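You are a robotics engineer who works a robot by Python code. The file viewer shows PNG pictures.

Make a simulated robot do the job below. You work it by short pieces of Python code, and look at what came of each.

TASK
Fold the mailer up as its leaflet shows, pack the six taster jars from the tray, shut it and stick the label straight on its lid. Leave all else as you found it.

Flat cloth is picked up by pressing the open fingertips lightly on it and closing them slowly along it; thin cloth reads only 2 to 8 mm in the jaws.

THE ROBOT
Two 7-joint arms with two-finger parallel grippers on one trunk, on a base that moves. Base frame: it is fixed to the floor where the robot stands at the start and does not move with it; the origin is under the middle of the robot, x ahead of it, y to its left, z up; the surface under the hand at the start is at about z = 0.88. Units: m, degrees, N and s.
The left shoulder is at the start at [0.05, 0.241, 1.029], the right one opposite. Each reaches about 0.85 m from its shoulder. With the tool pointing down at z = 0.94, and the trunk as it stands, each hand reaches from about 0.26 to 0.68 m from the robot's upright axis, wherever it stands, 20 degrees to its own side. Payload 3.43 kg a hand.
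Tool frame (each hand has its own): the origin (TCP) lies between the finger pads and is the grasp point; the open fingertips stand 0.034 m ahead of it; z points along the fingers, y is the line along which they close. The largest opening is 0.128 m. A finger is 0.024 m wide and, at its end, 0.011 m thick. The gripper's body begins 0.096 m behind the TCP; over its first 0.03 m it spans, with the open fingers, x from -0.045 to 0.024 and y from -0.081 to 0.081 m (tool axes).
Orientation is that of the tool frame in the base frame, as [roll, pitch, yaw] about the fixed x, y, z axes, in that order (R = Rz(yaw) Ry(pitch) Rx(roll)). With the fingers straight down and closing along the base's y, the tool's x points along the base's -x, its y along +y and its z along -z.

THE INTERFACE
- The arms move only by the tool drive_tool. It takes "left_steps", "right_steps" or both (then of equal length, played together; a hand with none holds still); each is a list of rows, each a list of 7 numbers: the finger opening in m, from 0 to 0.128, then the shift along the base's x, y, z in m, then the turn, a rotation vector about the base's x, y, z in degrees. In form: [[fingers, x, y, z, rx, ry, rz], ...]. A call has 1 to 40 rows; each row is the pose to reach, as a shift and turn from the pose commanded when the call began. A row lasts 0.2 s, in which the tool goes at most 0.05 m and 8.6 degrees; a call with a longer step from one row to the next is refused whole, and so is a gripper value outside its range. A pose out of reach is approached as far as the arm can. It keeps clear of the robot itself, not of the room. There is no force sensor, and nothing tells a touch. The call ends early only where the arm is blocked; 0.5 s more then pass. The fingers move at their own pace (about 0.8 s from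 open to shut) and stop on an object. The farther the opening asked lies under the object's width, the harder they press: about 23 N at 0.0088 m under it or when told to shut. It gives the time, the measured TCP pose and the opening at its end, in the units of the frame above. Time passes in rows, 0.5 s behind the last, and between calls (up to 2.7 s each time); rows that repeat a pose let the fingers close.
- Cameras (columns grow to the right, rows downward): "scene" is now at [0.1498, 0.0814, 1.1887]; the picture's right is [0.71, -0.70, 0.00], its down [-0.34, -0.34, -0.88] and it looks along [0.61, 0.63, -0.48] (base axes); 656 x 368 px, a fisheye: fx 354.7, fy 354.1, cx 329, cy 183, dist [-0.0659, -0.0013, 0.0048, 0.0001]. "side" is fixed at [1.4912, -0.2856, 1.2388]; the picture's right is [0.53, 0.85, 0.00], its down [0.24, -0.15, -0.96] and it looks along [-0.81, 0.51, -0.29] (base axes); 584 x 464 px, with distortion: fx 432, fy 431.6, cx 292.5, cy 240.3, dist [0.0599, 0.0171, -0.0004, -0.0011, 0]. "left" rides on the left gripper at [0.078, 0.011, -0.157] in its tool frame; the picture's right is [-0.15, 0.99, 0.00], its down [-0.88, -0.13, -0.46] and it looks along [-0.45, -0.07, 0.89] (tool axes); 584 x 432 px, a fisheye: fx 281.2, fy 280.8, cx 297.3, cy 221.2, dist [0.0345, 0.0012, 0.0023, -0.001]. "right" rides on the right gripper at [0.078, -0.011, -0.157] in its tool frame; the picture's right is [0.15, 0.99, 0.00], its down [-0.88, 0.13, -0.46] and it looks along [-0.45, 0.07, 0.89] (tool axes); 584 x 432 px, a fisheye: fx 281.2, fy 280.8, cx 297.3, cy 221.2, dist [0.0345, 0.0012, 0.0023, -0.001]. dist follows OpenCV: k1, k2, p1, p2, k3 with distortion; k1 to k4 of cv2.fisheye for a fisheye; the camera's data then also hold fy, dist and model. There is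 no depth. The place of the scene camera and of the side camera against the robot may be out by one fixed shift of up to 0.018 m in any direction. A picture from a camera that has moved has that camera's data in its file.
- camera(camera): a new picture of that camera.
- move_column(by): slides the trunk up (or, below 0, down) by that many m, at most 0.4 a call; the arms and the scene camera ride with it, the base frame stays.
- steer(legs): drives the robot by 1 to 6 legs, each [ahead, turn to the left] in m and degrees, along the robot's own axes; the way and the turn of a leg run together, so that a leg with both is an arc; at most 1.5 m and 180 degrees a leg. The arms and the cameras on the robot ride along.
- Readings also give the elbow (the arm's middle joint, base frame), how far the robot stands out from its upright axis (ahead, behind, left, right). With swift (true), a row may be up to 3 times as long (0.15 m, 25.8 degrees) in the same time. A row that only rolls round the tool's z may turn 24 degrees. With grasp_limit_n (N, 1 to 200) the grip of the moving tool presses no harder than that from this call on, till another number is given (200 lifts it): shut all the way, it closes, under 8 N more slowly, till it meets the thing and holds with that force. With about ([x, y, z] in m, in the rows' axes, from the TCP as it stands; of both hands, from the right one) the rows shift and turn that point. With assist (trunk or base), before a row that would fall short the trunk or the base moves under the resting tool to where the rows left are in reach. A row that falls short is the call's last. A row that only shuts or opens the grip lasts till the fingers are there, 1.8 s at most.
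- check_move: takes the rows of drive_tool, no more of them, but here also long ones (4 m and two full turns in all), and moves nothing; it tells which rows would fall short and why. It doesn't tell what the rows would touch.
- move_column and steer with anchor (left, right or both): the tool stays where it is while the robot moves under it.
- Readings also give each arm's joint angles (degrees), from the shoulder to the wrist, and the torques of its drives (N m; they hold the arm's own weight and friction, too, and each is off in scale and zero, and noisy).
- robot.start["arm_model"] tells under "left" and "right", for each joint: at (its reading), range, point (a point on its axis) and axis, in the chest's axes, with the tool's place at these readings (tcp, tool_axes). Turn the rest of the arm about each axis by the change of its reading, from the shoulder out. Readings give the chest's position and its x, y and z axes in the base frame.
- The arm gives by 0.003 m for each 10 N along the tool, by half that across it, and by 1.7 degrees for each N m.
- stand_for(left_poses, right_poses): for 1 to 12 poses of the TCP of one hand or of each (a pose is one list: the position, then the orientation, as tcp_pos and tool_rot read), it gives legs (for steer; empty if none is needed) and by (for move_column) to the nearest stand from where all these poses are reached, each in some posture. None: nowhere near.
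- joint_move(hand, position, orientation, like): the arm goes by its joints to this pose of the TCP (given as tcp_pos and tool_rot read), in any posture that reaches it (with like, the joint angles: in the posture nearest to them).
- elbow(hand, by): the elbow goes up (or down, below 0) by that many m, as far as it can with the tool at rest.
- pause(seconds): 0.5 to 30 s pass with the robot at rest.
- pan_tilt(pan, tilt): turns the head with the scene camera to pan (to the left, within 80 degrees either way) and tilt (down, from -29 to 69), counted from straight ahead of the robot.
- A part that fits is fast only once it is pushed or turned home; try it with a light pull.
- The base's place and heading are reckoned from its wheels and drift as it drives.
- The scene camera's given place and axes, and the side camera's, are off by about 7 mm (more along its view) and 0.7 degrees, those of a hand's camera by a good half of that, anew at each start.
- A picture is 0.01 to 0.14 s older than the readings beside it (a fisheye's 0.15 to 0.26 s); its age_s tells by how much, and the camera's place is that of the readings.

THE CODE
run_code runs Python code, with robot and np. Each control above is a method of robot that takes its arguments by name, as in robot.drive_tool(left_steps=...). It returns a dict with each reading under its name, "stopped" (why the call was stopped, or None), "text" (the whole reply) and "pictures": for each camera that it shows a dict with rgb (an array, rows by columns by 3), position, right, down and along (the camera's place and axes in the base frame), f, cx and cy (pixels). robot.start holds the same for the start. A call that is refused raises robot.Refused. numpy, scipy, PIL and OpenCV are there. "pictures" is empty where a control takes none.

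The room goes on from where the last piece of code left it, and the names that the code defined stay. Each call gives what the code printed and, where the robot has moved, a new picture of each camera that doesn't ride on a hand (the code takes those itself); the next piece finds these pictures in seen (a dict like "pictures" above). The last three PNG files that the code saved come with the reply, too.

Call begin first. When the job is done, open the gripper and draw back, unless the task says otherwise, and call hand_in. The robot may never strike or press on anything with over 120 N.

Request:
begin()

```text
The code runs in /workdir/runs/start0.
clock: 0.0
left_tcp_pos: [0.3153, 0.39, 1.0557]
left_tool_rot: [-179.9, 0.1, -179.9]
left_opening: 0.1282
left_joint angles: [7.3, 123.8, 19.7, 105.2, 131.0, -103.7, 24.4]
left_joint torques: [4.94, 8.3, 4.39, -3.73, -0.21, -0.14, 0.11]
left_elbow: [0.0462, 0.4943, 1.2064]
right_tcp_pos: [0.4377, 0.0355, 1.1216]
right_tool_rot: [179.9, 0.0, 179.9]
right_opening: 0.1281
right_joint angles: [128.7, -6.6, -86.3, 44.6, 119.9, -115.2, 59.5]
right_joint torques: [12.87, 4.22, 3.91, -2.45, -0.03, -0.03, -0.15]
right_elbow: [0.2858, -0.1845, 1.2231]
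trunk travel left (down, up): [-0.2, 0.201]
robot x, y, heading: [0.0, 0.0036, -0.2]
stands out: [0.485, 0.28, 0.567, 0.297]
chest position: [-0.001, 0.0008, 1.0297]
chest axes: [[1.0, 0.0, 0.0], [0.0, 1.0, 0.0], [0.0, 0.0, 1.0]]
head pan, tilt: [45.6, 28.6]
at 0 s; pictures: scene, side
```

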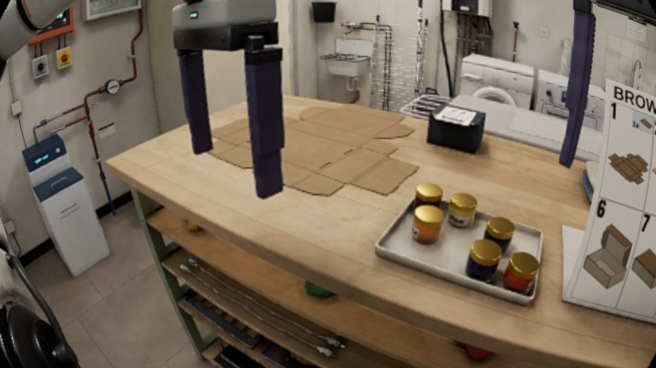

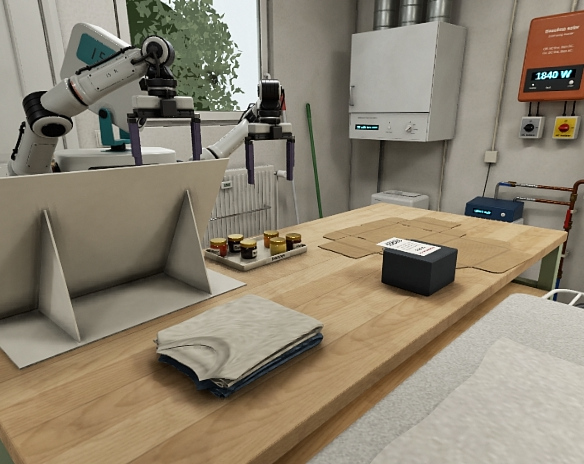

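```python
from PIL import Image
import cv2, json
print({k:(v if k not in('pictures','arm_model') else '..') for k,v in robot.start.items()})
print(robot.start['arm_model'])
def save(p,name,scale=1):
    im=Image.fromarray(p['rgb'])
    if scale!=1: im=im.resize((int(im.width*scale),int(im.height*scale)),Image.LANCZOS)
    im.save(name)
r=robot.pan_tilt(pan=-12,tilt=25)
print(r['text'])
r=robot.camera(camera='scene'); print(r['text']); p=r['pictures']['scene']; print({k:v for k,v in p.items() if k!='rgb'})
save(p,'a.png',2)
r=robot.camera(camera='right'); save(r['pictures']['right'],'b.png',1.5)
r=robot.camera(camera='left'); save(r['pictures']['left'],'c.png',1.5)
print({k:v for k,v in r['pictures']['left'].items() if k!='rgb'})
```

```text
{'stopped': None, 'text': 'clock: 0.0\nleft_tcp_pos: [0.3153, 0.39, 1.0557]\nleft_tool_rot: [-179.9, 0.1, -179.9]\nleft_opening: 0.1282\nleft_joint angles: [7.3, 123.8, 19.7, 105.2, 131.0, -103.7, 24.4]\nleft_joint torques: [4.94, 8.3, 4.39, -3.73, -0.21, -0.14, 0.11]\nleft_elbow: [0.0462, 0.4943, 1.2064]\nright_tcp_pos: [0.4377, 0.0355, 1.1216]\nright_tool_rot: [179.9, 0.0, 179.9]\nright_opening: 0.1281\nright_joint angles: [128.7, -6.6, -86.3, 44.6, 119.9, -115.2, 59.5]\nright_joint torques: [12.87, 4.22, 3.91, -2.45, -0.03, -0.03, -0.15]\nright_elbow: [0.2858, -0.1845, 1.2231]\ntrunk travel left (down, up): [-0.2, 0.201]\nrobot x, y, heading: [0.0, 0.0036, -0.2]\nstands out: [0.485, 0.28, 0.567, 0.297]\nchest position: [-0.001, 0.0008, 1.0297]\nchest axes: [[1.0, 0.0, 0.0], [0.0, 1.0, 0.0], [0.0, 0.0, 1.0]]\nhead pan, tilt: [45.6, 28.6]', 'clock': 0.0, 'left_tcp_pos': [0.3153, 0.39, 1.0557], 'left_tool_rot': [-179.9, 0.1, -179.9], 'left_opening': 0.1282, 'left_joint angles': [7.3, 123.8, 19.7, 105.2, 131.0, -103.7, 24.4], 'left_joint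 torques': [4.94, 8.3, 4.39, -3.73, -0.21, -0.14, 0.11], 'left_elbow': [0.0462, 0.4943, 1.2064], 'right_tcp_pos': [0.4377, 0.0355, 1.1216], 'right_tool_rot': [179.9, 0.0, 179.9], 'right_opening': 0.1281, 'right_joint angles': [128.7, -6.6, -86.3, 44.6, 119.9, -115.2, 59.5], 'right_joint torques': [12.87, 4.22, 3.91, -2.45, -0.03, -0.03, -0.15], 'right_elbow': [0.2858, -0.1845, 1.2231], 'trunk travel left (down, up)': [-0.2, 0.201], 'robot x, y, heading': [0.0, 0.0036, -0.2], 'stands out': [0.485, 0.28, 0.567, 0.297], 'chest position': [-0.001, 0.0008, 1.0297], 'chest axes': [[1.0, 0.0, 0.0], [0.0, 1.0, 0.0], [0.0, 0.0, 1.0]], 'head pan, tilt': [45.6, 28.6], 'pictures': '..', 'arm_model': '..'}
{'left': {'at': [7.32, 123.83, 19.67, 105.2, 131.02, -103.72, 24.35], 'range': [[-66.0, 170.0], [-23.0, 147.0], [-147.0, 147.0], [2.0, 144.0], [-164.0, 164.0], [-115.0, 115.0], [-172.0, 172.0]], 'point': [[0.05, 0.1767, 0.0], [0.05, 0.2411, 0.0], [0.0434, 0.3184, 0.0514], [0.046, 0.4949, 0.1791], [0.1343, 0.4717, 0.2148], [0.315, 0.3904, 0.2635], [0.3151, 0.3903, 0.2085]], 'axis': [[0.0, -1.0, 0.0], [0.9919, 0.0, 0.1274], [0.0709, -0.8307, -0.5522], [0.4335, 0.5243, -0.733], [-0.8855, 0.3986, -0.2386], [-0.4105, -0.9118, 0.0004], [-0.0012, 0.001, 1.0]], 'slides': [False, False, False, False, False, False, False], 'tcp': [0.3153, 0.3902, 0.0275], 'tool_axes': [[-1.0, -0.002, -0.0011], [-0.002, 1.0, -0.001], [0.0012, -0.001, -1.0]]}, 'right': {'at': [128.67, -6.64, -86.26, 44.63, 119.94, -115.17, 59.46], 'range': [[-66.0, 170.0], [-23.0, 147.0], [-147.0, 147.0], [2.0, 144.0], [-164.0, 164.0], [-115.0, 115.0], [-172.0, 172.0]], 'point': [[0.05, -0.1768, 0.0], [0.05, -0.2412, 0.0], [0.1221, -0.2304, 0.0577], [0.2878, -0.1855, 0.192], [0.3447, -0.1232, 0.242], [0.4385, 0.0356, 0.329], [0.4386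, 0.0357, 0.274]], 'axis': [[0.0, -1.0, 0.0], [0.6249, 0.0, -0.7807], [0.7755, 0.1156, 0.6207], [-0.6176, -0.0647, 0.7838], [0.46, 0.7787, 0.4268], [0.861, -0.5085, -0.0002], [0.0007, 0.0015, -1.0]], 'slides': [False, False, False, False, False, False, False], 'tcp': [0.4387, 0.036, 0.093], 'tool_axes': [[-1.0, 0.0004, -0.0007], [0.0004, 1.0, 0.0015], [0.0007, 0.0015, -1.0]]}}
clock: 1.7
left_tcp_pos: [0.3153, 0.3899, 1.0557]
left_tool_rot: [-179.9, 0.1, -179.9]
left_opening: 0.1282
left_joint angles: [7.3, 123.8, 19.7, 105.2, 131.0, -103.7, 24.4]
left_joint torques: [4.96, 8.25, 4.43, -3.7, -0.22, -0.14, 0.11]
left_elbow: [0.0462, 0.4943, 1.2064]
right_tcp_pos: [0.4377, 0.0355, 1.1216]
right_tool_rot: [179.9, 0.0, 179.9]
right_opening: 0.1281
right_joint angles: [128.7, -6.6, -86.3, 44.6, 119.9, -115.2, 59.5]
right_joint torques: [12.79, 4.13, 3.88, -2.44, -0.02, -0.03, -0.14]
right_elbow: [0.2858, -0.1845, 1.2231]
trunk travel left (down, up): [-0.2, 0.201]
robot x, y, heading: [0.0, 0.0036, -0.2]
stands out: [0.485, 0.28, 0.567, 0.297]
chest position: [-0.001, 0.0008, 1.0298]
chest axes: [[1.0, 0.0, 0.0], [0.0, 1.0, 0.0], [0.0, 0.0, 1.0]]
head pan, tilt: [-12.0, 25.0]
taken
{'position': array([ 0.1833, -0.0242,  1.1961]), 'right': array([-0.2085, -0.978 ,  0.    ]), 'down': array([-0.4126,  0.088 , -0.9067]), 'along': array([ 0.8867, -0.189 , -0.4219]), 'f': 354.7, 'cx': 329.0, 'cy': 183.0, 'fy': 354.1, 'dist': array([-0.0659, -0.0013,  0.0048,  0.0001]), 'model': 'fisheye', 'age_s': 0.199}
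{'position': array([0.2373, 0.4003, 1.2131]), 'right': array([ 0.1443,  0.9895, -0.0015]), 'down': array([ 0.8806, -0.1278,  0.4562]), 'along': array([ 0.4513, -0.0672, -0.8898]), 'f': 281.2, 'cx': 297.3, 'cy': 221.2, 'fy': 280.8, 'dist': array([ 0.0345,  0.0012,  0.0023, -0.001 ]), 'model': 'fisheye', 'age_s': 0.203}
at 2 s; pictures: scene, side, a.png, b.png, c.png
```

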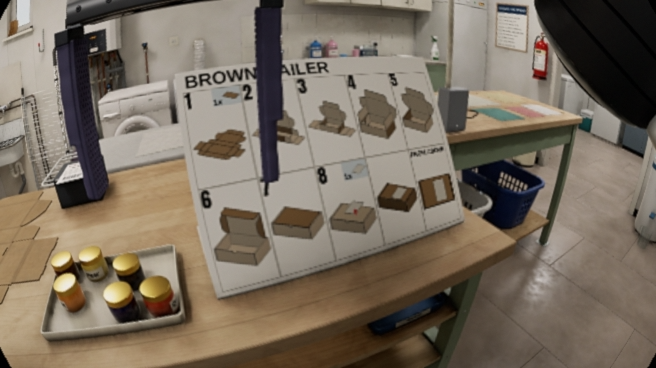

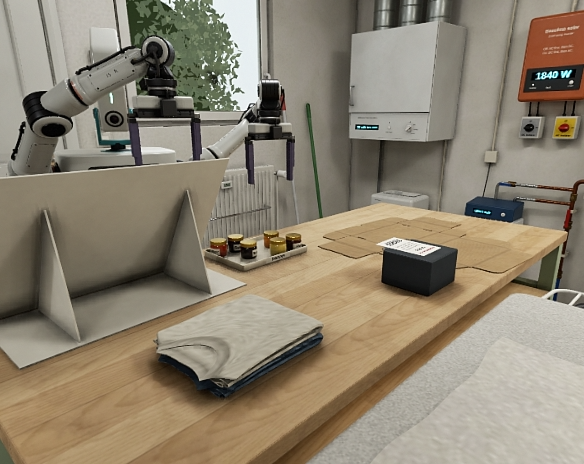

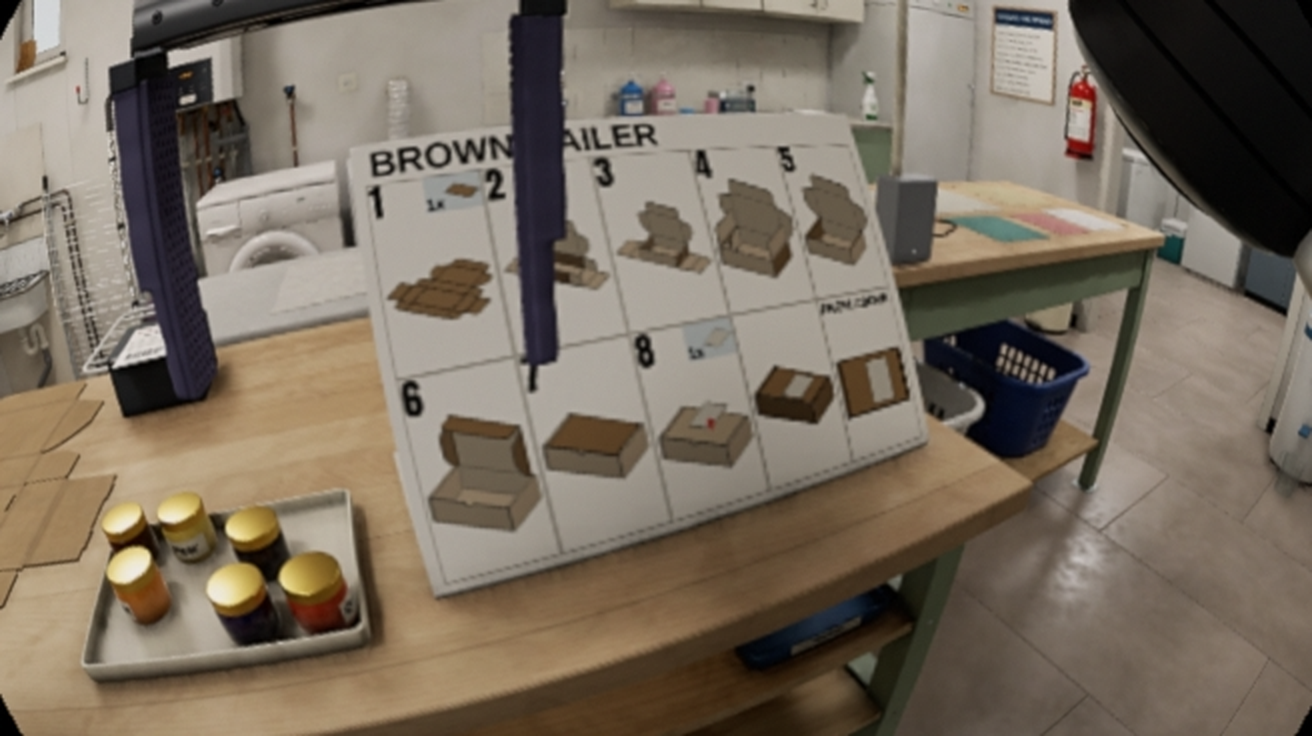

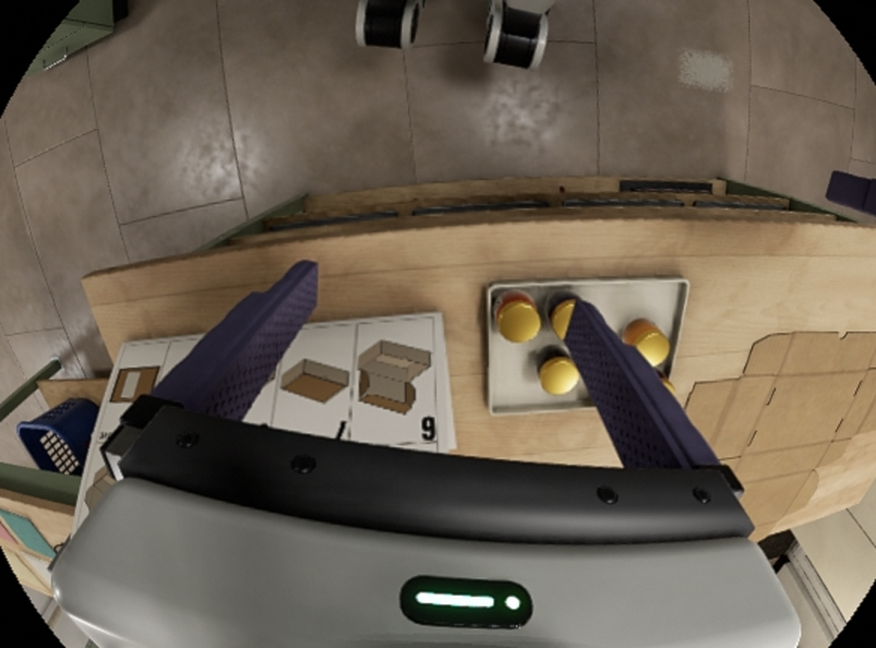

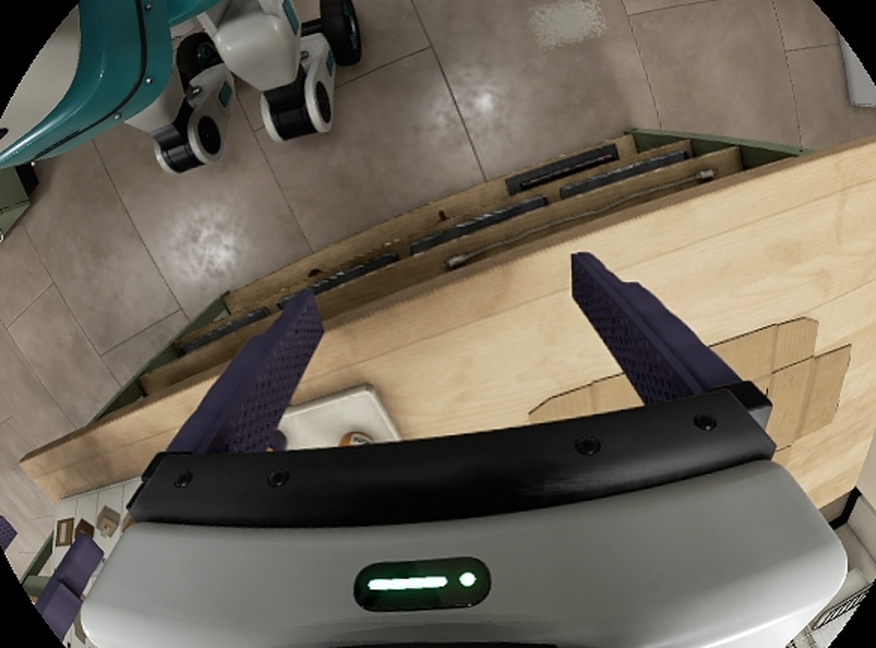

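```python
from scipy.spatial.transform import Rotation as Rot, Slerp
from PIL import ImageDraw
np.set_printoptions(precision=4,suppress=True,linewidth=160)
def proj(p,P):
    P=np.atleast_2d(np.array(P,float)); d=P-p['position']
    c=np.stack([d@p['right'],d@p['down'],d@p['along']],-1)
    k=p['dist']
    if p.get('model')=='fisheye':
        rr=np.hypot(c[:,0],c[:,1])+1e-12; th=np.arctan2(rr,c[:,2])
        td=th*(1+k[0]*th**2+k[1]*th**4+k[2]*th**6+k[3]*th**8)
        x=c[:,0]/rr*td; y=c[:,1]/rr*td
    else:
        a=c[:,0]/c[:,2]; b=c[:,1]/c[:,2]; r2=a*a+b*b
        g=1+k[0]*r2+k[1]*r2**2+k[4]*r2**3
        x=a*g+2*k[2]*a*b+k[3]*(r2+2*a*a); y=b*g+k[2]*(r2+2*b*b)+2*k[3]*a*b
    return np.stack([p['cx']+p['f']*x,p['cy']+p['fy']*y],-1)
def ray(p,u,v):
    x=(u-p['cx'])/p['f']; y=(v-p['cy'])/p['fy']; k=p['dist']
    if p.get('model')=='fisheye':
        td=np.hypot(x,y)+1e-12; th=td
        for _ in range(20):
            th=th-(th*(1+k[0]*th**2+k[1]*th**4+k[2]*th**6+k[3]*th**8)-td)/(1+3*k[0]*th**2+5*k[1]*th**4+7*k[2]*th**6+9*k[3]*th**8)
        c=np.array([x/td*np.sin(th),y/td*np.sin(th),np.cos(th)])
    else:
        a,b=x,y
        for _ in range(30):
            r2=a*a+b*b; g=1+k[0]*r2+k[1]*r2**2+k[4]*r2**3
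            a=(x-2*k[2]*a*b-k[3]*(r2+2*a*a))/g; b=(y-k[2]*(r2+2*b*b)-2*k[3]*a*b)/g
        c=np.array([a,b,1.]); c/=np.linalg.norm(c)
    d=c[0]*p['right']+c[1]*p['down']+c[2]*p['along']
    return d/np.linalg.norm(d)
def onz(p,u,v,z=0.88):
    d=ray(p,u,v); return p['position']+d*(z-p['position'][2])/d[2]
def onplane(p,u,v,P0,n):
    d=ray(p,u,v); n=np.array(n,float); return p['position']+d*((np.array(P0)-p['position'])@n)/(d@n)
def tri(obs):
    A=np.zeros((3,3)); b=np.zeros(3)
    for p,u,v in obs:
        d=ray(p,u,v); M=np.eye(3)-np.outer(d,d); A+=M; b+=M@p['position']
    X=np.linalg.solve(A,b)
    return X,[float(np.linalg.norm(np.cross(X-p['position'],ray(p,u,v)))) for p,u,v in obs]
def warp(p,O,U,V,W,H):
    jj,ii=np.meshgrid(np.arange(W),np.arange(H))
    P=np.array(O)+jj[...,None]*np.array(U)+ii[...,None]*np.array(V)
    uv=proj(p,P.reshape(-1,3)).reshape(H,W,2).astype(np.float32)
    return cv2.remap(p['rgb'],uv[...,0],uv[...,1],cv2.INTER_CUBIC)
def top(p,x0,x1,y0,y1,z=0.88,res=0.0005,name=None,grid=0.05):
    # top view: up = +x, left=+y
    W=int(round((y1-y0)/res)); H=int(round((x1-x0)/res))
    im=Image.fromarray(warp(p,[x1,y1,z],[0,-res,0],[-res,0,0],W,H))
    if grid:
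        d=ImageDraw.Draw(im)
        for x in np.arange(np.ceil(x0/grid)*grid,x1,grid):
            d.text((1,(x1-x)/res-5),'%.2f'%x,fill=(255,0,0))
            for y in np.arange(np.ceil(y0/grid)*grid,y1,grid):
                u=(y1-y)/res; v=(x1-x)/res
                d.line([u-3,v,u+3,v],fill=(0,0,255)); d.line([u,v-3,u,v+3],fill=(0,0,255))
        for y in np.arange(np.ceil(y0/grid)*grid,y1,grid): d.text(((y1-y)/res-10,1),'%.2f'%y,fill=(255,0,0))
    if name: im.save(name)
    return im
def look(p,T,fov=40,W=900,H=700,name=None,up=(0,0,1)):
    a=np.array(T,float)-p['position']; a/=np.linalg.norm(a)
    r=np.cross(a,up); r/=np.linalg.norm(r); dn=np.cross(a,r)
    f=W/2/np.tan(np.radians(fov/2))
    O=p['position']+a-r*W/2/f-dn*H/2/f
    im=warp(p,O,r/f,dn/f,W,H)
    q=dict(rgb=im,position=p['position'],right=r,down=dn,along=a,f=f,fy=f,cx=W/2,cy=H/2,dist=np.zeros(5))
    if name: Image.fromarray(im).save(name)
    return q
def cam(c): return robot.camera(camera=c)['pictures'][c]
S={}
def upd(r):
    for k,v in r.items():
        if k not in('pictures','text'): S[k]=v
    return r
upd(robot.pause(seconds=0.5))
def pos(h): return np.array(S[h+'_tcp_pos'])
def rot(h): return Rot.from_euler('xyz',S[h+'_tool_rot'],degrees=True)
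def st():
    for h in('left','right'):
        print(h,S[h+'_tcp_pos'],S[h+'_tool_rot'],'open',S[h+'_opening'],'q',S[h+'_joint angles'],'elb',S[h+'_elbow'])
    print('t',S['clock'],'base',S['robot x, y, heading'],'chest',S['chest position'],'stopped',S['stopped'])
ps0=robot.start['pictures']['scene']; pd0=robot.start['pictures']['side']
print({k:v for k,v in pd0.items() if k!='rgb'})
top(ps0,0.25,1.1,-0.1,1.2,res=0.001,name='a.png',grid=0.1)
top(pd0,0.25,1.1,-0.5,1.2,res=0.0014,name='b.png',grid=0.1)
for uv in [(220,298),(463,222)]: print(onz(p,*uv))
```

```text
{'position': array([ 1.4912, -0.2856,  1.2388]), 'right': array([0.5338, 0.8456, 0.    ]), 'down': array([ 0.2415, -0.1525, -0.9583]), 'along': array([-0.8104,  0.5116, -0.2856]), 'f': 432.0, 'cx': 292.5, 'cy': 240.3, 'fy': 431.6, 'dist': array([ 0.0599,  0.0171, -0.0004, -0.0011,  0.    ]), 'model': 'radial', 'age_s': 0.028}
[0.5283 0.048  0.88  ]
[ 0.6343 -0.3669  0.88  ]
at 2 s; pictures: scene, side, a.png, b.png
```

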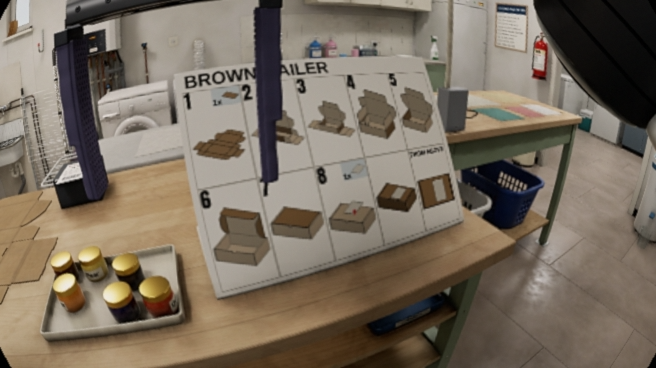

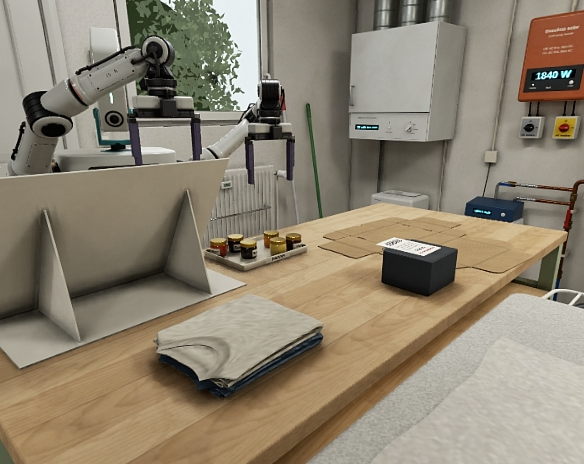

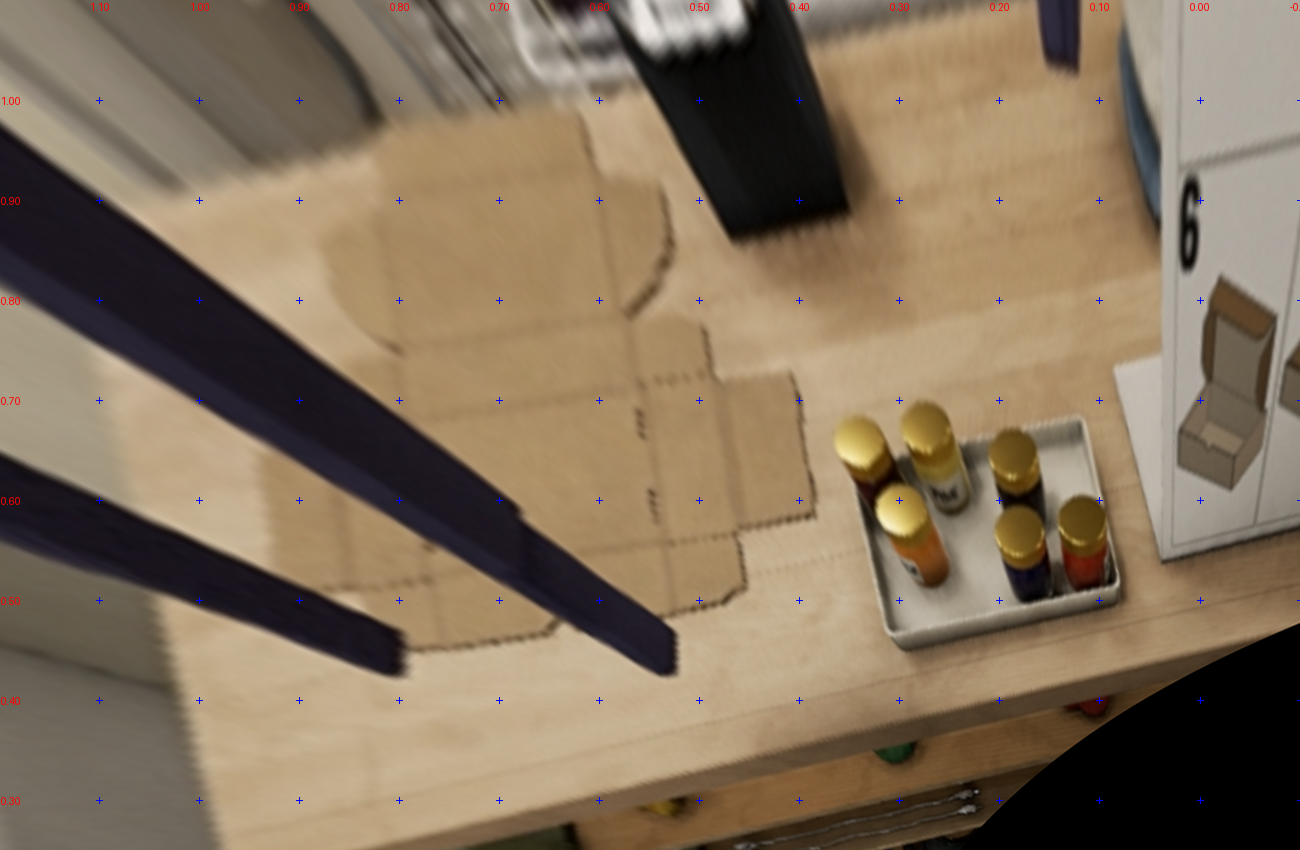

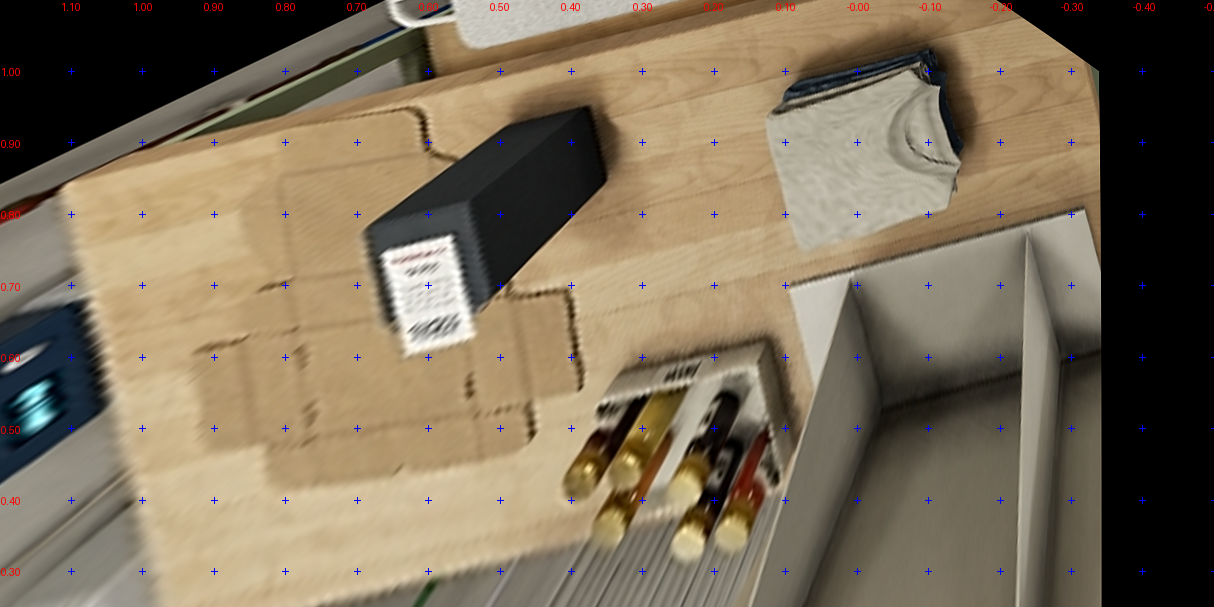

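```python
CMD={}
def sync(hs=('left','right'),g=True):
    for h in hs:
        CMD[h]=[pos(h),rot(h),min(0.128,S[h+'_opening']) if (g or h not in CMD) else CMD[h][2]]
sync()
def mkR(z,y=None,x=None):
    z=np.array(z,float); z/=np.linalg.norm(z)
    if y is not None:
        y=np.array(y,float); y=y-z*(y@z); y/=np.linalg.norm(y); x=np.cross(y,z)
    else:
        x=np.array(x,float); x=x-z*(x@z); x/=np.linalg.norm(x); y=np.cross(z,x)
    return Rot.from_matrix(np.stack([x,y,z],1))
def expand(start,wps,v=0.035,w=7.0):
    # wps: list of (pos,R,g[,n]); None keeps
    out=[]; p0,R0,g0=start
    for wp in wps:
        p1=p0 if wp[0] is None else np.array(wp[0],float); R1=R0 if wp[1] is None else wp[1]; g1=g0 if wp[2] is None else wp[2]
        rv=(R1*R0.inv()).as_rotvec()
        n=max(1,int(np.ceil(np.linalg.norm(p1-p0)/v-1e-6)),int(np.ceil(np.degrees(np.linalg.norm(rv))/w-1e-6)))
        if len(wp)>3: n=max(n,wp[3])
        for i in range(1,n+1):
            t=i/n; out.append((p0+(p1-p0)*t,Rot.from_rotvec(rv*t)*R0,g1))
        p0,R0,g0=p1,R1,g1
    return out
def torows(h,seq):
    p0,R0,_=CMD[h]
    return [[float(g)]+[float(a) for a in (p-p0)]+[float(a) for a in (R*R0.inv()).as_rotvec(degrees=True)] for p,R,g in seq]
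def play(seqs,quiet=False,**kw):
    n=max(len(s) for s in seqs.values())
    seqs={h:s+[s[-1]]*(n-len(s)) for h,s in seqs.items()}
    i=0; ok=True
    while i<n:
        j=min(n,i+40)
        # keep each chunk's turn under 170 deg
        for h,s in seqs.items():
            for k in range(i,j):
                if (s[k][1]*CMD[h][1].inv()).magnitude()>np.radians(165): j=max(i+1,min(j,k)); break
        args={h+'_steps':torows(h,s[i:j]) for h,s in seqs.items()}
        r=upd(robot.drive_tool(**args,**kw)); S['text']=r['text']
        for h,s in seqs.items(): CMD[h]=list(s[j-1])
        if r['stopped']:
            print('STOPPED',r['stopped']); sync(seqs.keys(),g=False); ok=False; break
        i=j
    if not quiet:
        for h in seqs:
            print(h,'at',pos(h),'err mm',np.round((pos(h)-seqs[h][-1][0])*1000,1),'rerr',np.round((rot(h)*seqs[h][-1][1].inv()).as_rotvec(degrees=True),1),'open',S[h+'_opening'],'q',S[h+'_joint angles'])
    return ok
def go(h,*wps,v=0.035,w=7.0,**kw): return play({h:expand(CMD[h],wps,v,w)},**kw)
def go2(L,R,v=0.035,w=7.0,**kw): return play({'left':expand(CMD['left'],L,v,w),'right':expand(CMD['right'],R,v,w)},**kw)
def chk(h,*wps):
    seq=[]; p0,R0,g0=CMD[h]
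    for wp in wps:
        p0=p0 if wp[0] is None else np.array(wp[0],float); R0=R0 if wp[1] is None else wp[1]; seq.append((p0,R0,g0))
    r=robot.check_move(**{h+'_steps':torows(h,seq)}); print(r['text']); return r
def eul(R): return [float(a) for a in R.as_euler('xyz',degrees=True)]
def jm(h,P,R,like=None):
    kw=dict(hand=h,position=[float(a) for a in P],orientation=eul(R))
    if like is not None: kw['like']=[float(a) for a in like]
    r=upd(robot.joint_move(**kw)); S['text']=r['text']; sync([h],g=False)
    print(h,'jm',pos(h),'err',np.round((pos(h)-P)*1000,1),'q',S[h+'_joint angles'],'elb',S[h+'_elbow'],r['stopped'])
# leaflet top corners: triangulate with the side view
print(tri([(p,175,73),(pd0,229,158)]))
Rl=mkR([0.95,0.24,-0.1],x=[0,0,1])
chk('right',([0.45,-0.12,1.10],None),([0.47,-0.12,1.03],Rl))
```

```text
(array([0.6619, 0.0853, 1.1499]), [0.0031640661023324772, 0.0031640661023325865])
right hand would fall short: row 2 (row 2: joint 4 at its end (1 is at the shoulder); short by 0.011 m and 26.0 degrees; the last pose is in reach with the trunk moved by -0.1 m; with assist the robot looks for a place from which the rows are in reach)
at 2 s; pictures: scene, side
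```

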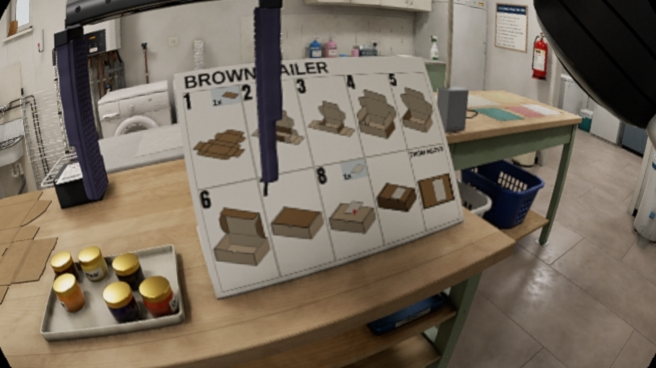

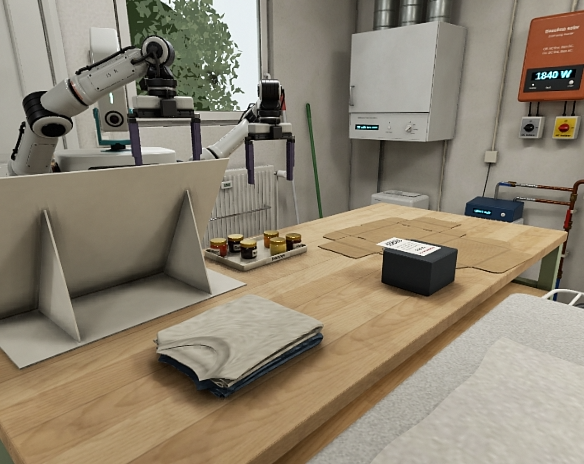

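```python
LB=np.array([0.528,0.048,0.88]); Lu=np.array([0.106,-0.415,0]); Lu/=np.linalg.norm(Lu); Lh=np.array([-Lu[1],Lu[0],0]); Lv=Lh*0.139+np.array([0,0,0.27]); Lv/=np.linalg.norm(Lv)
a=np.radians(35); Rl=mkR(Lh*np.cos(a)+np.array([0,0,-np.sin(a)]),y=-Lu)
def Lpose(s,z,d): return LB+Lu*s+Lh*((z-0.88)*0.515-d)+np.array([0,0,z-0.88])
P=Lpose(0.12,1.14,0.085); print(P)
chk('right',([0.45,-0.05,1.14],None),(P,Rl),(Lpose(0.3,1.14,0.085),Rl))
```

```text
[ 0.6051 -0.0562  1.14  ]
every row is in reach
at 2 s; pictures: scene, side
```

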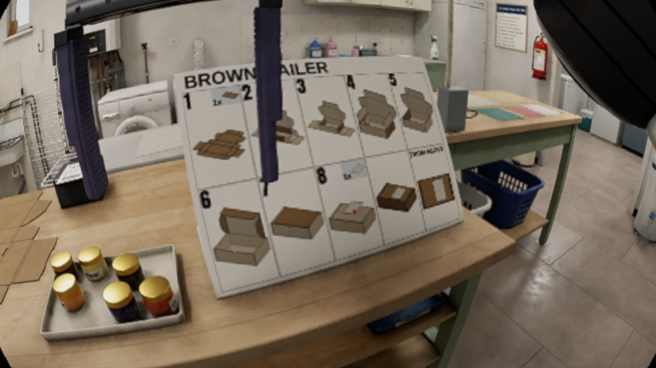

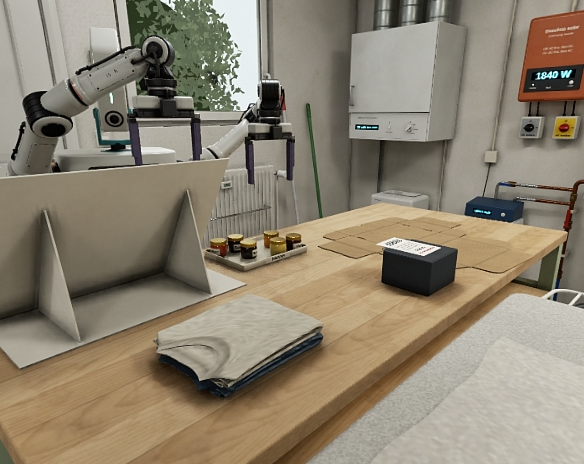

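```python
go('right',([0.47,-0.05,1.15],None,None),(P,Rl,None))
robot.pause(seconds=0.5)
p1=cam('right'); save(p1,'c.png')
def leaf(p,s0,s1,t0,t1,res,name):
    Image.fromarray(warp(p,LB+Lu*s0+Lv*t1,Lu*res,-Lv*res,int((s1-s0)/res),int((t1-t0)/res))).save(name)
leaf(p1,-0.02,0.3,0.0,0.32,0.0003,'a.png')
```

```text
right at [ 0.6066 -0.0548  1.1391] err mm [ 1.5  1.4 -0.9] rerr [-0.1 -0.1  0.2] open 0.1281 q [139.1, 23.5, -111.6, 88.7, 90.9, -55.7, 55.9]
at 6 s; pictures: scene, side, c.png, a.png
```

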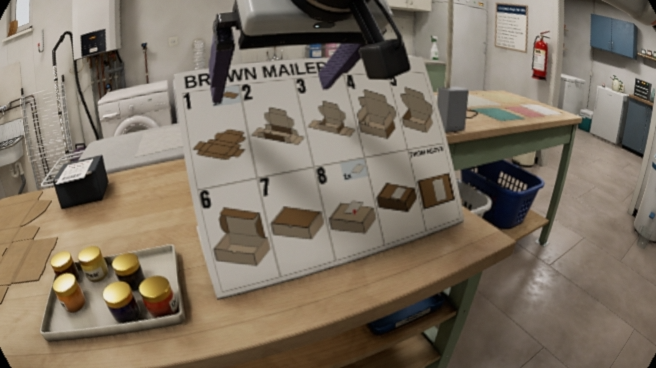

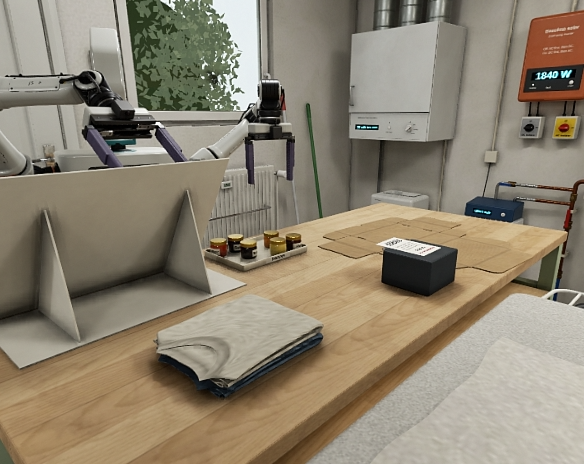

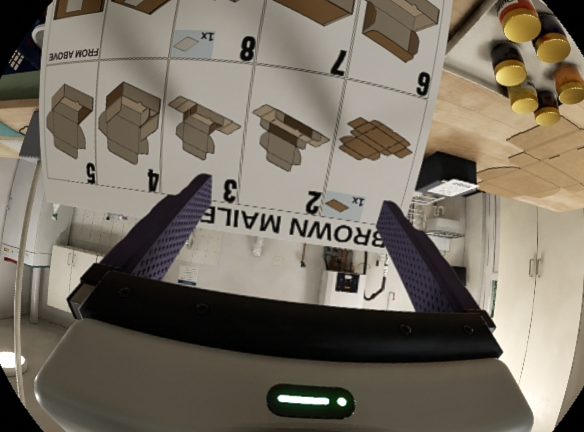

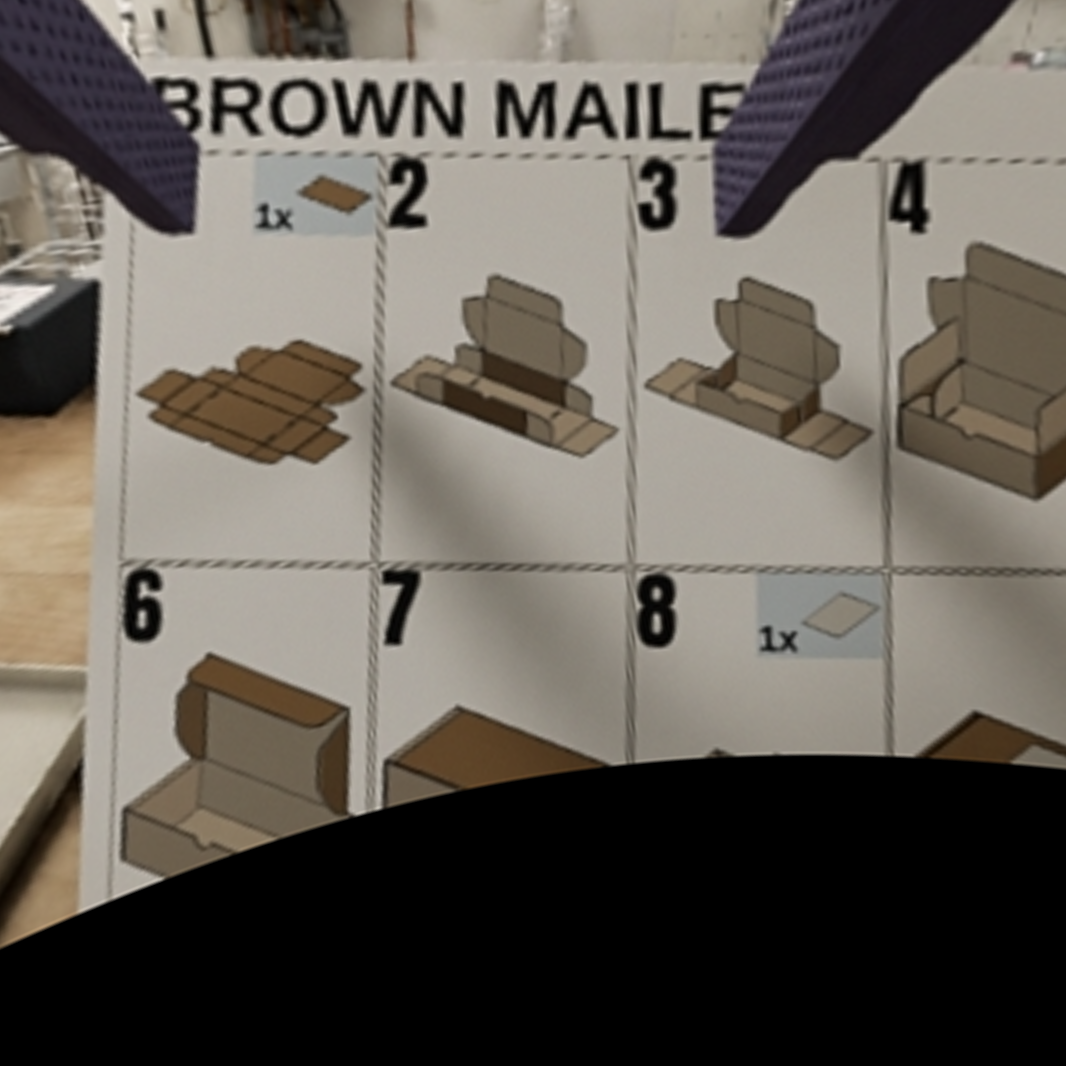

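```python
go('right',(Lpose(0.31,1.14,0.085),Rl,None))
robot.pause(seconds=0.5)
p2=cam('right'); leaf(p2,0.15,0.44,0.14,0.29,0.00022,'a.png')
a=np.radians(42); Rl2=mkR(Lh*np.cos(a)+np.array([0,0,-np.sin(a)]),y=-Lu)
go('right',(Lpose(0.31,1.04,0.085),Rl2,None))
robot.pause(seconds=0.5)
p3=cam('right'); leaf(p3,0.15,0.44,0.0,0.16,0.00022,'b.png')
go('right',(Lpose(0.12,1.04,0.085),Rl2,None))
robot.pause(seconds=0.5)
p4=cam('right'); leaf(p4,0.0,0.29,0.0,0.16,0.00022,'c.png')
```

```text
right at [ 0.6538 -0.2403  1.1397] err mm [ 1.7 -0.  -0.3] rerr [-0.2 -0.3  0.1] open 0.1281 q [133.8, 44.2, -110.6, 82.3, 96.7, -54.3, 26.1]
right at [ 0.6042 -0.2531  1.0395] err mm [ 2.  -0.1 -0.5] rerr [-0.1 -0.3  0. ] open 0.1281 q [134.1, 53.6, -117.4, 100.4, 90.3, -53.3, 35.0]
right at [ 0.5555 -0.0678  1.039 ] err mm [ 0.3  1.1 -1. ] rerr [-0.1 -0.2 -0.2] open 0.1281 q [136.1, 29.3, -113.6, 106.4, 84.0, -57.1, 68.3]
at 11 s; pictures: scene, side, a.png, b.png, c.png
```

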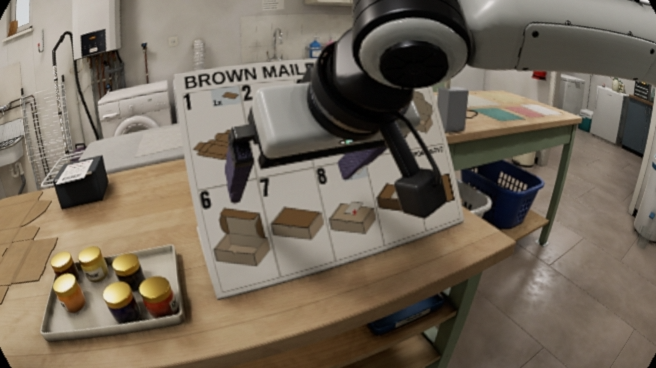

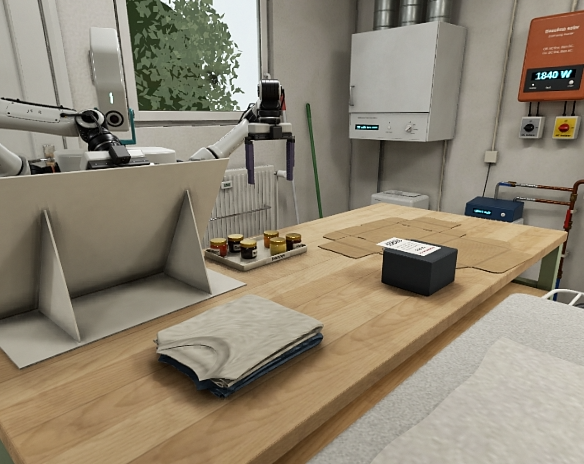

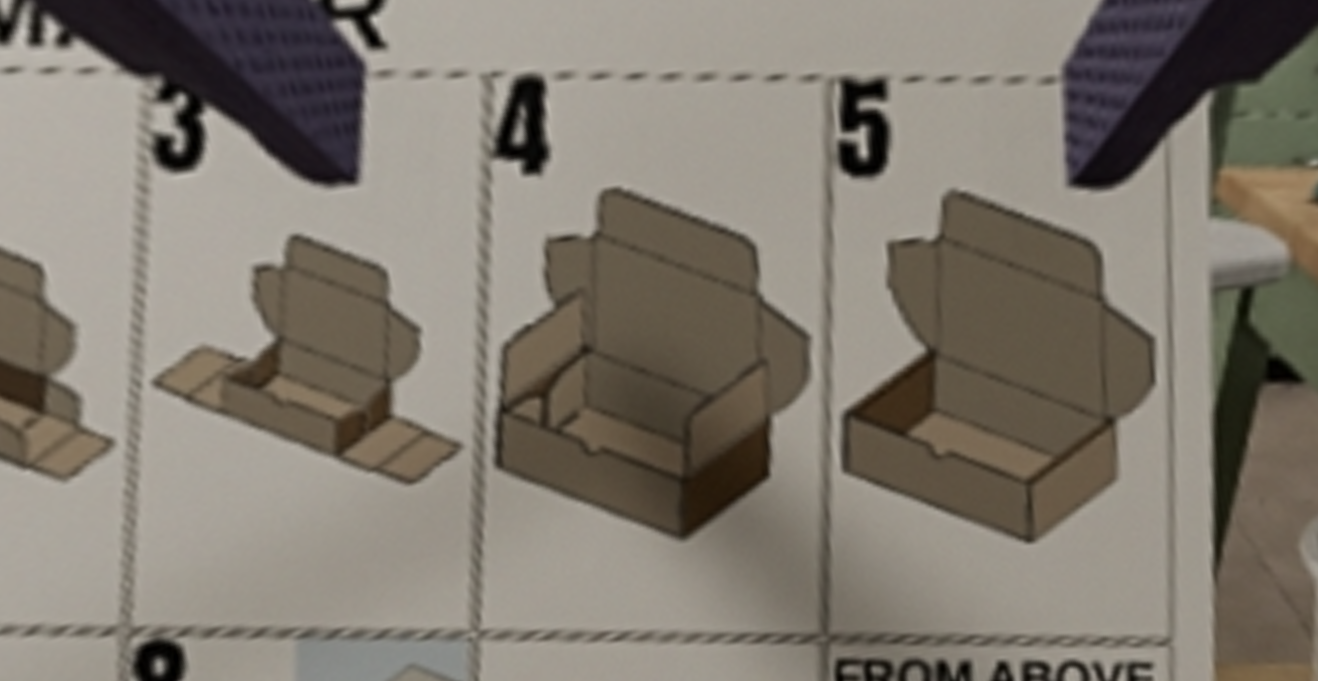

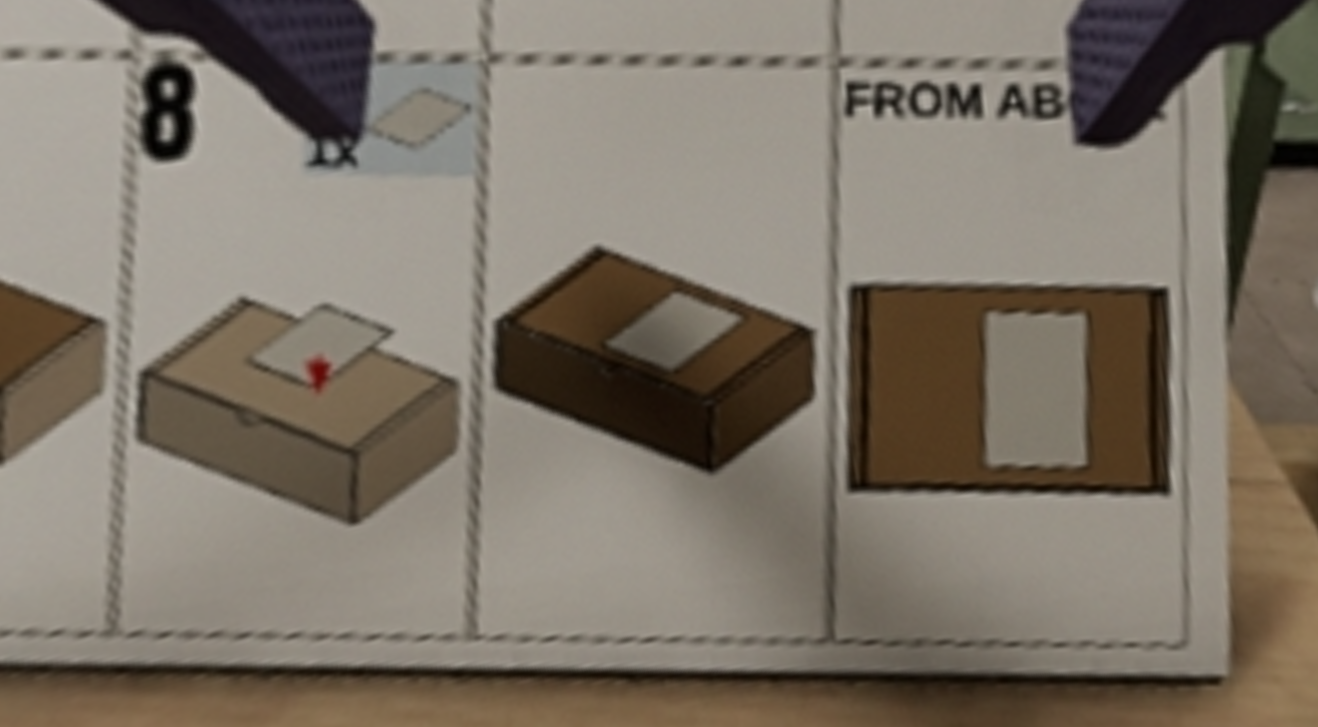

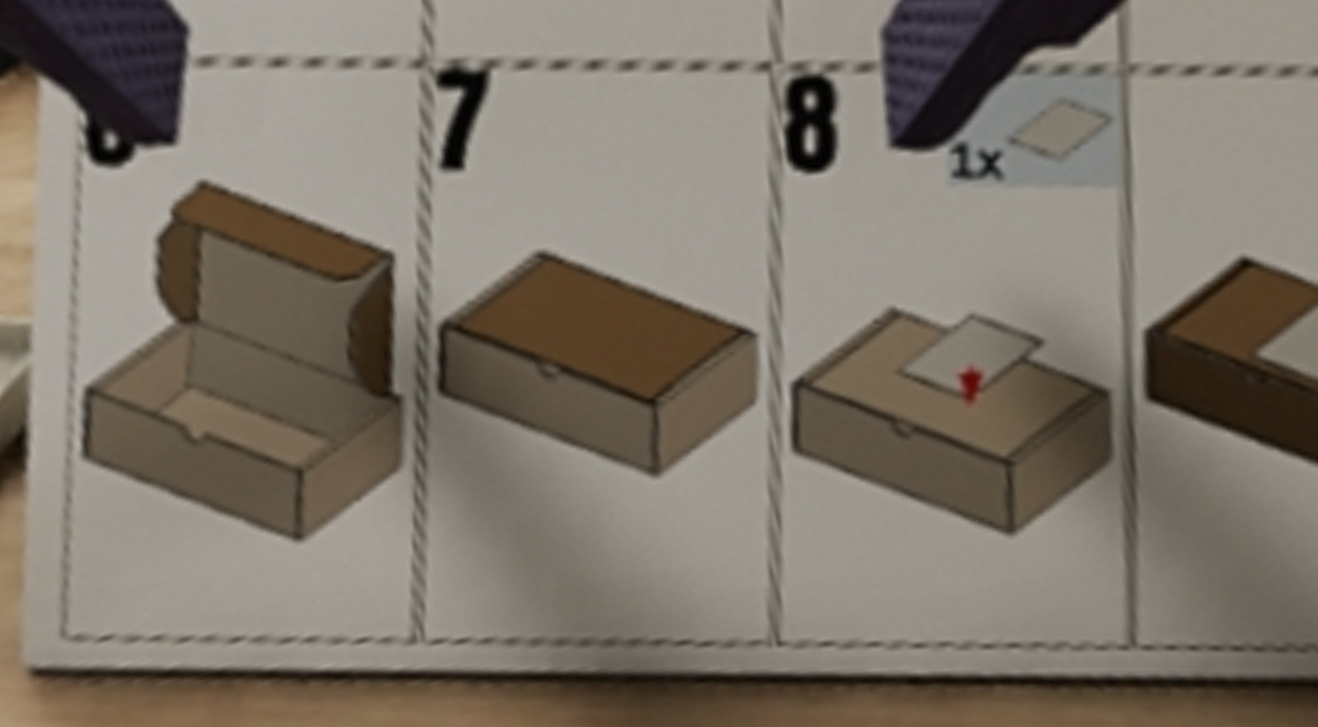

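```python
RD=mkR([0,0,-1],y=[0,1,0])
go('right',([0.47,-0.15,1.08],None,None),([0.36,-0.30,1.08],RD,None))
upd(robot.pan_tilt(pan=80,tilt=50)); save(cam('scene'),'a.png',1.5)
upd(robot.pan_tilt(pan=0,tilt=69)); save(cam('scene'),'b.png',1.5)
upd(robot.pan_tilt(pan=-80,tilt=50)); save(cam('scene'),'c.png',1.5)
upd(robot.pan_tilt(pan=30,tilt=40)); st(); print(S['stands out'])
```

```text
right at [ 0.361  -0.2984  1.0806] err mm [1.  1.6 0.6] rerr [0.2 0.1 0.1] open 0.1281 q [150.9, 53.9, -114.6, 98.7, 128.3, -110.9, 44.2]
left [0.3153, 0.3899, 1.0557] [-179.9, 0.1, -179.9] open 0.1282 q [7.3, 123.8, 19.6, 105.3, 131.0, -103.7, 24.4] elb [0.0462, 0.4943, 1.2064]
right [0.3616, -0.2987, 1.0813] [-180.0, -0.1, -179.8] open 0.1281 q [151.0, 53.7, -114.5, 98.6, 128.2, -111.0, 44.2] elb [0.1517, -0.4826, 1.1997]
t 22.4 base [0.0, 0.0036, -0.2] chest [-0.0006, 0.0001, 1.0292] stopped None
[0.41, 0.28, 0.568, 0.551]
at 22 s; pictures: scene, side, a.png, b.png, c.png
```

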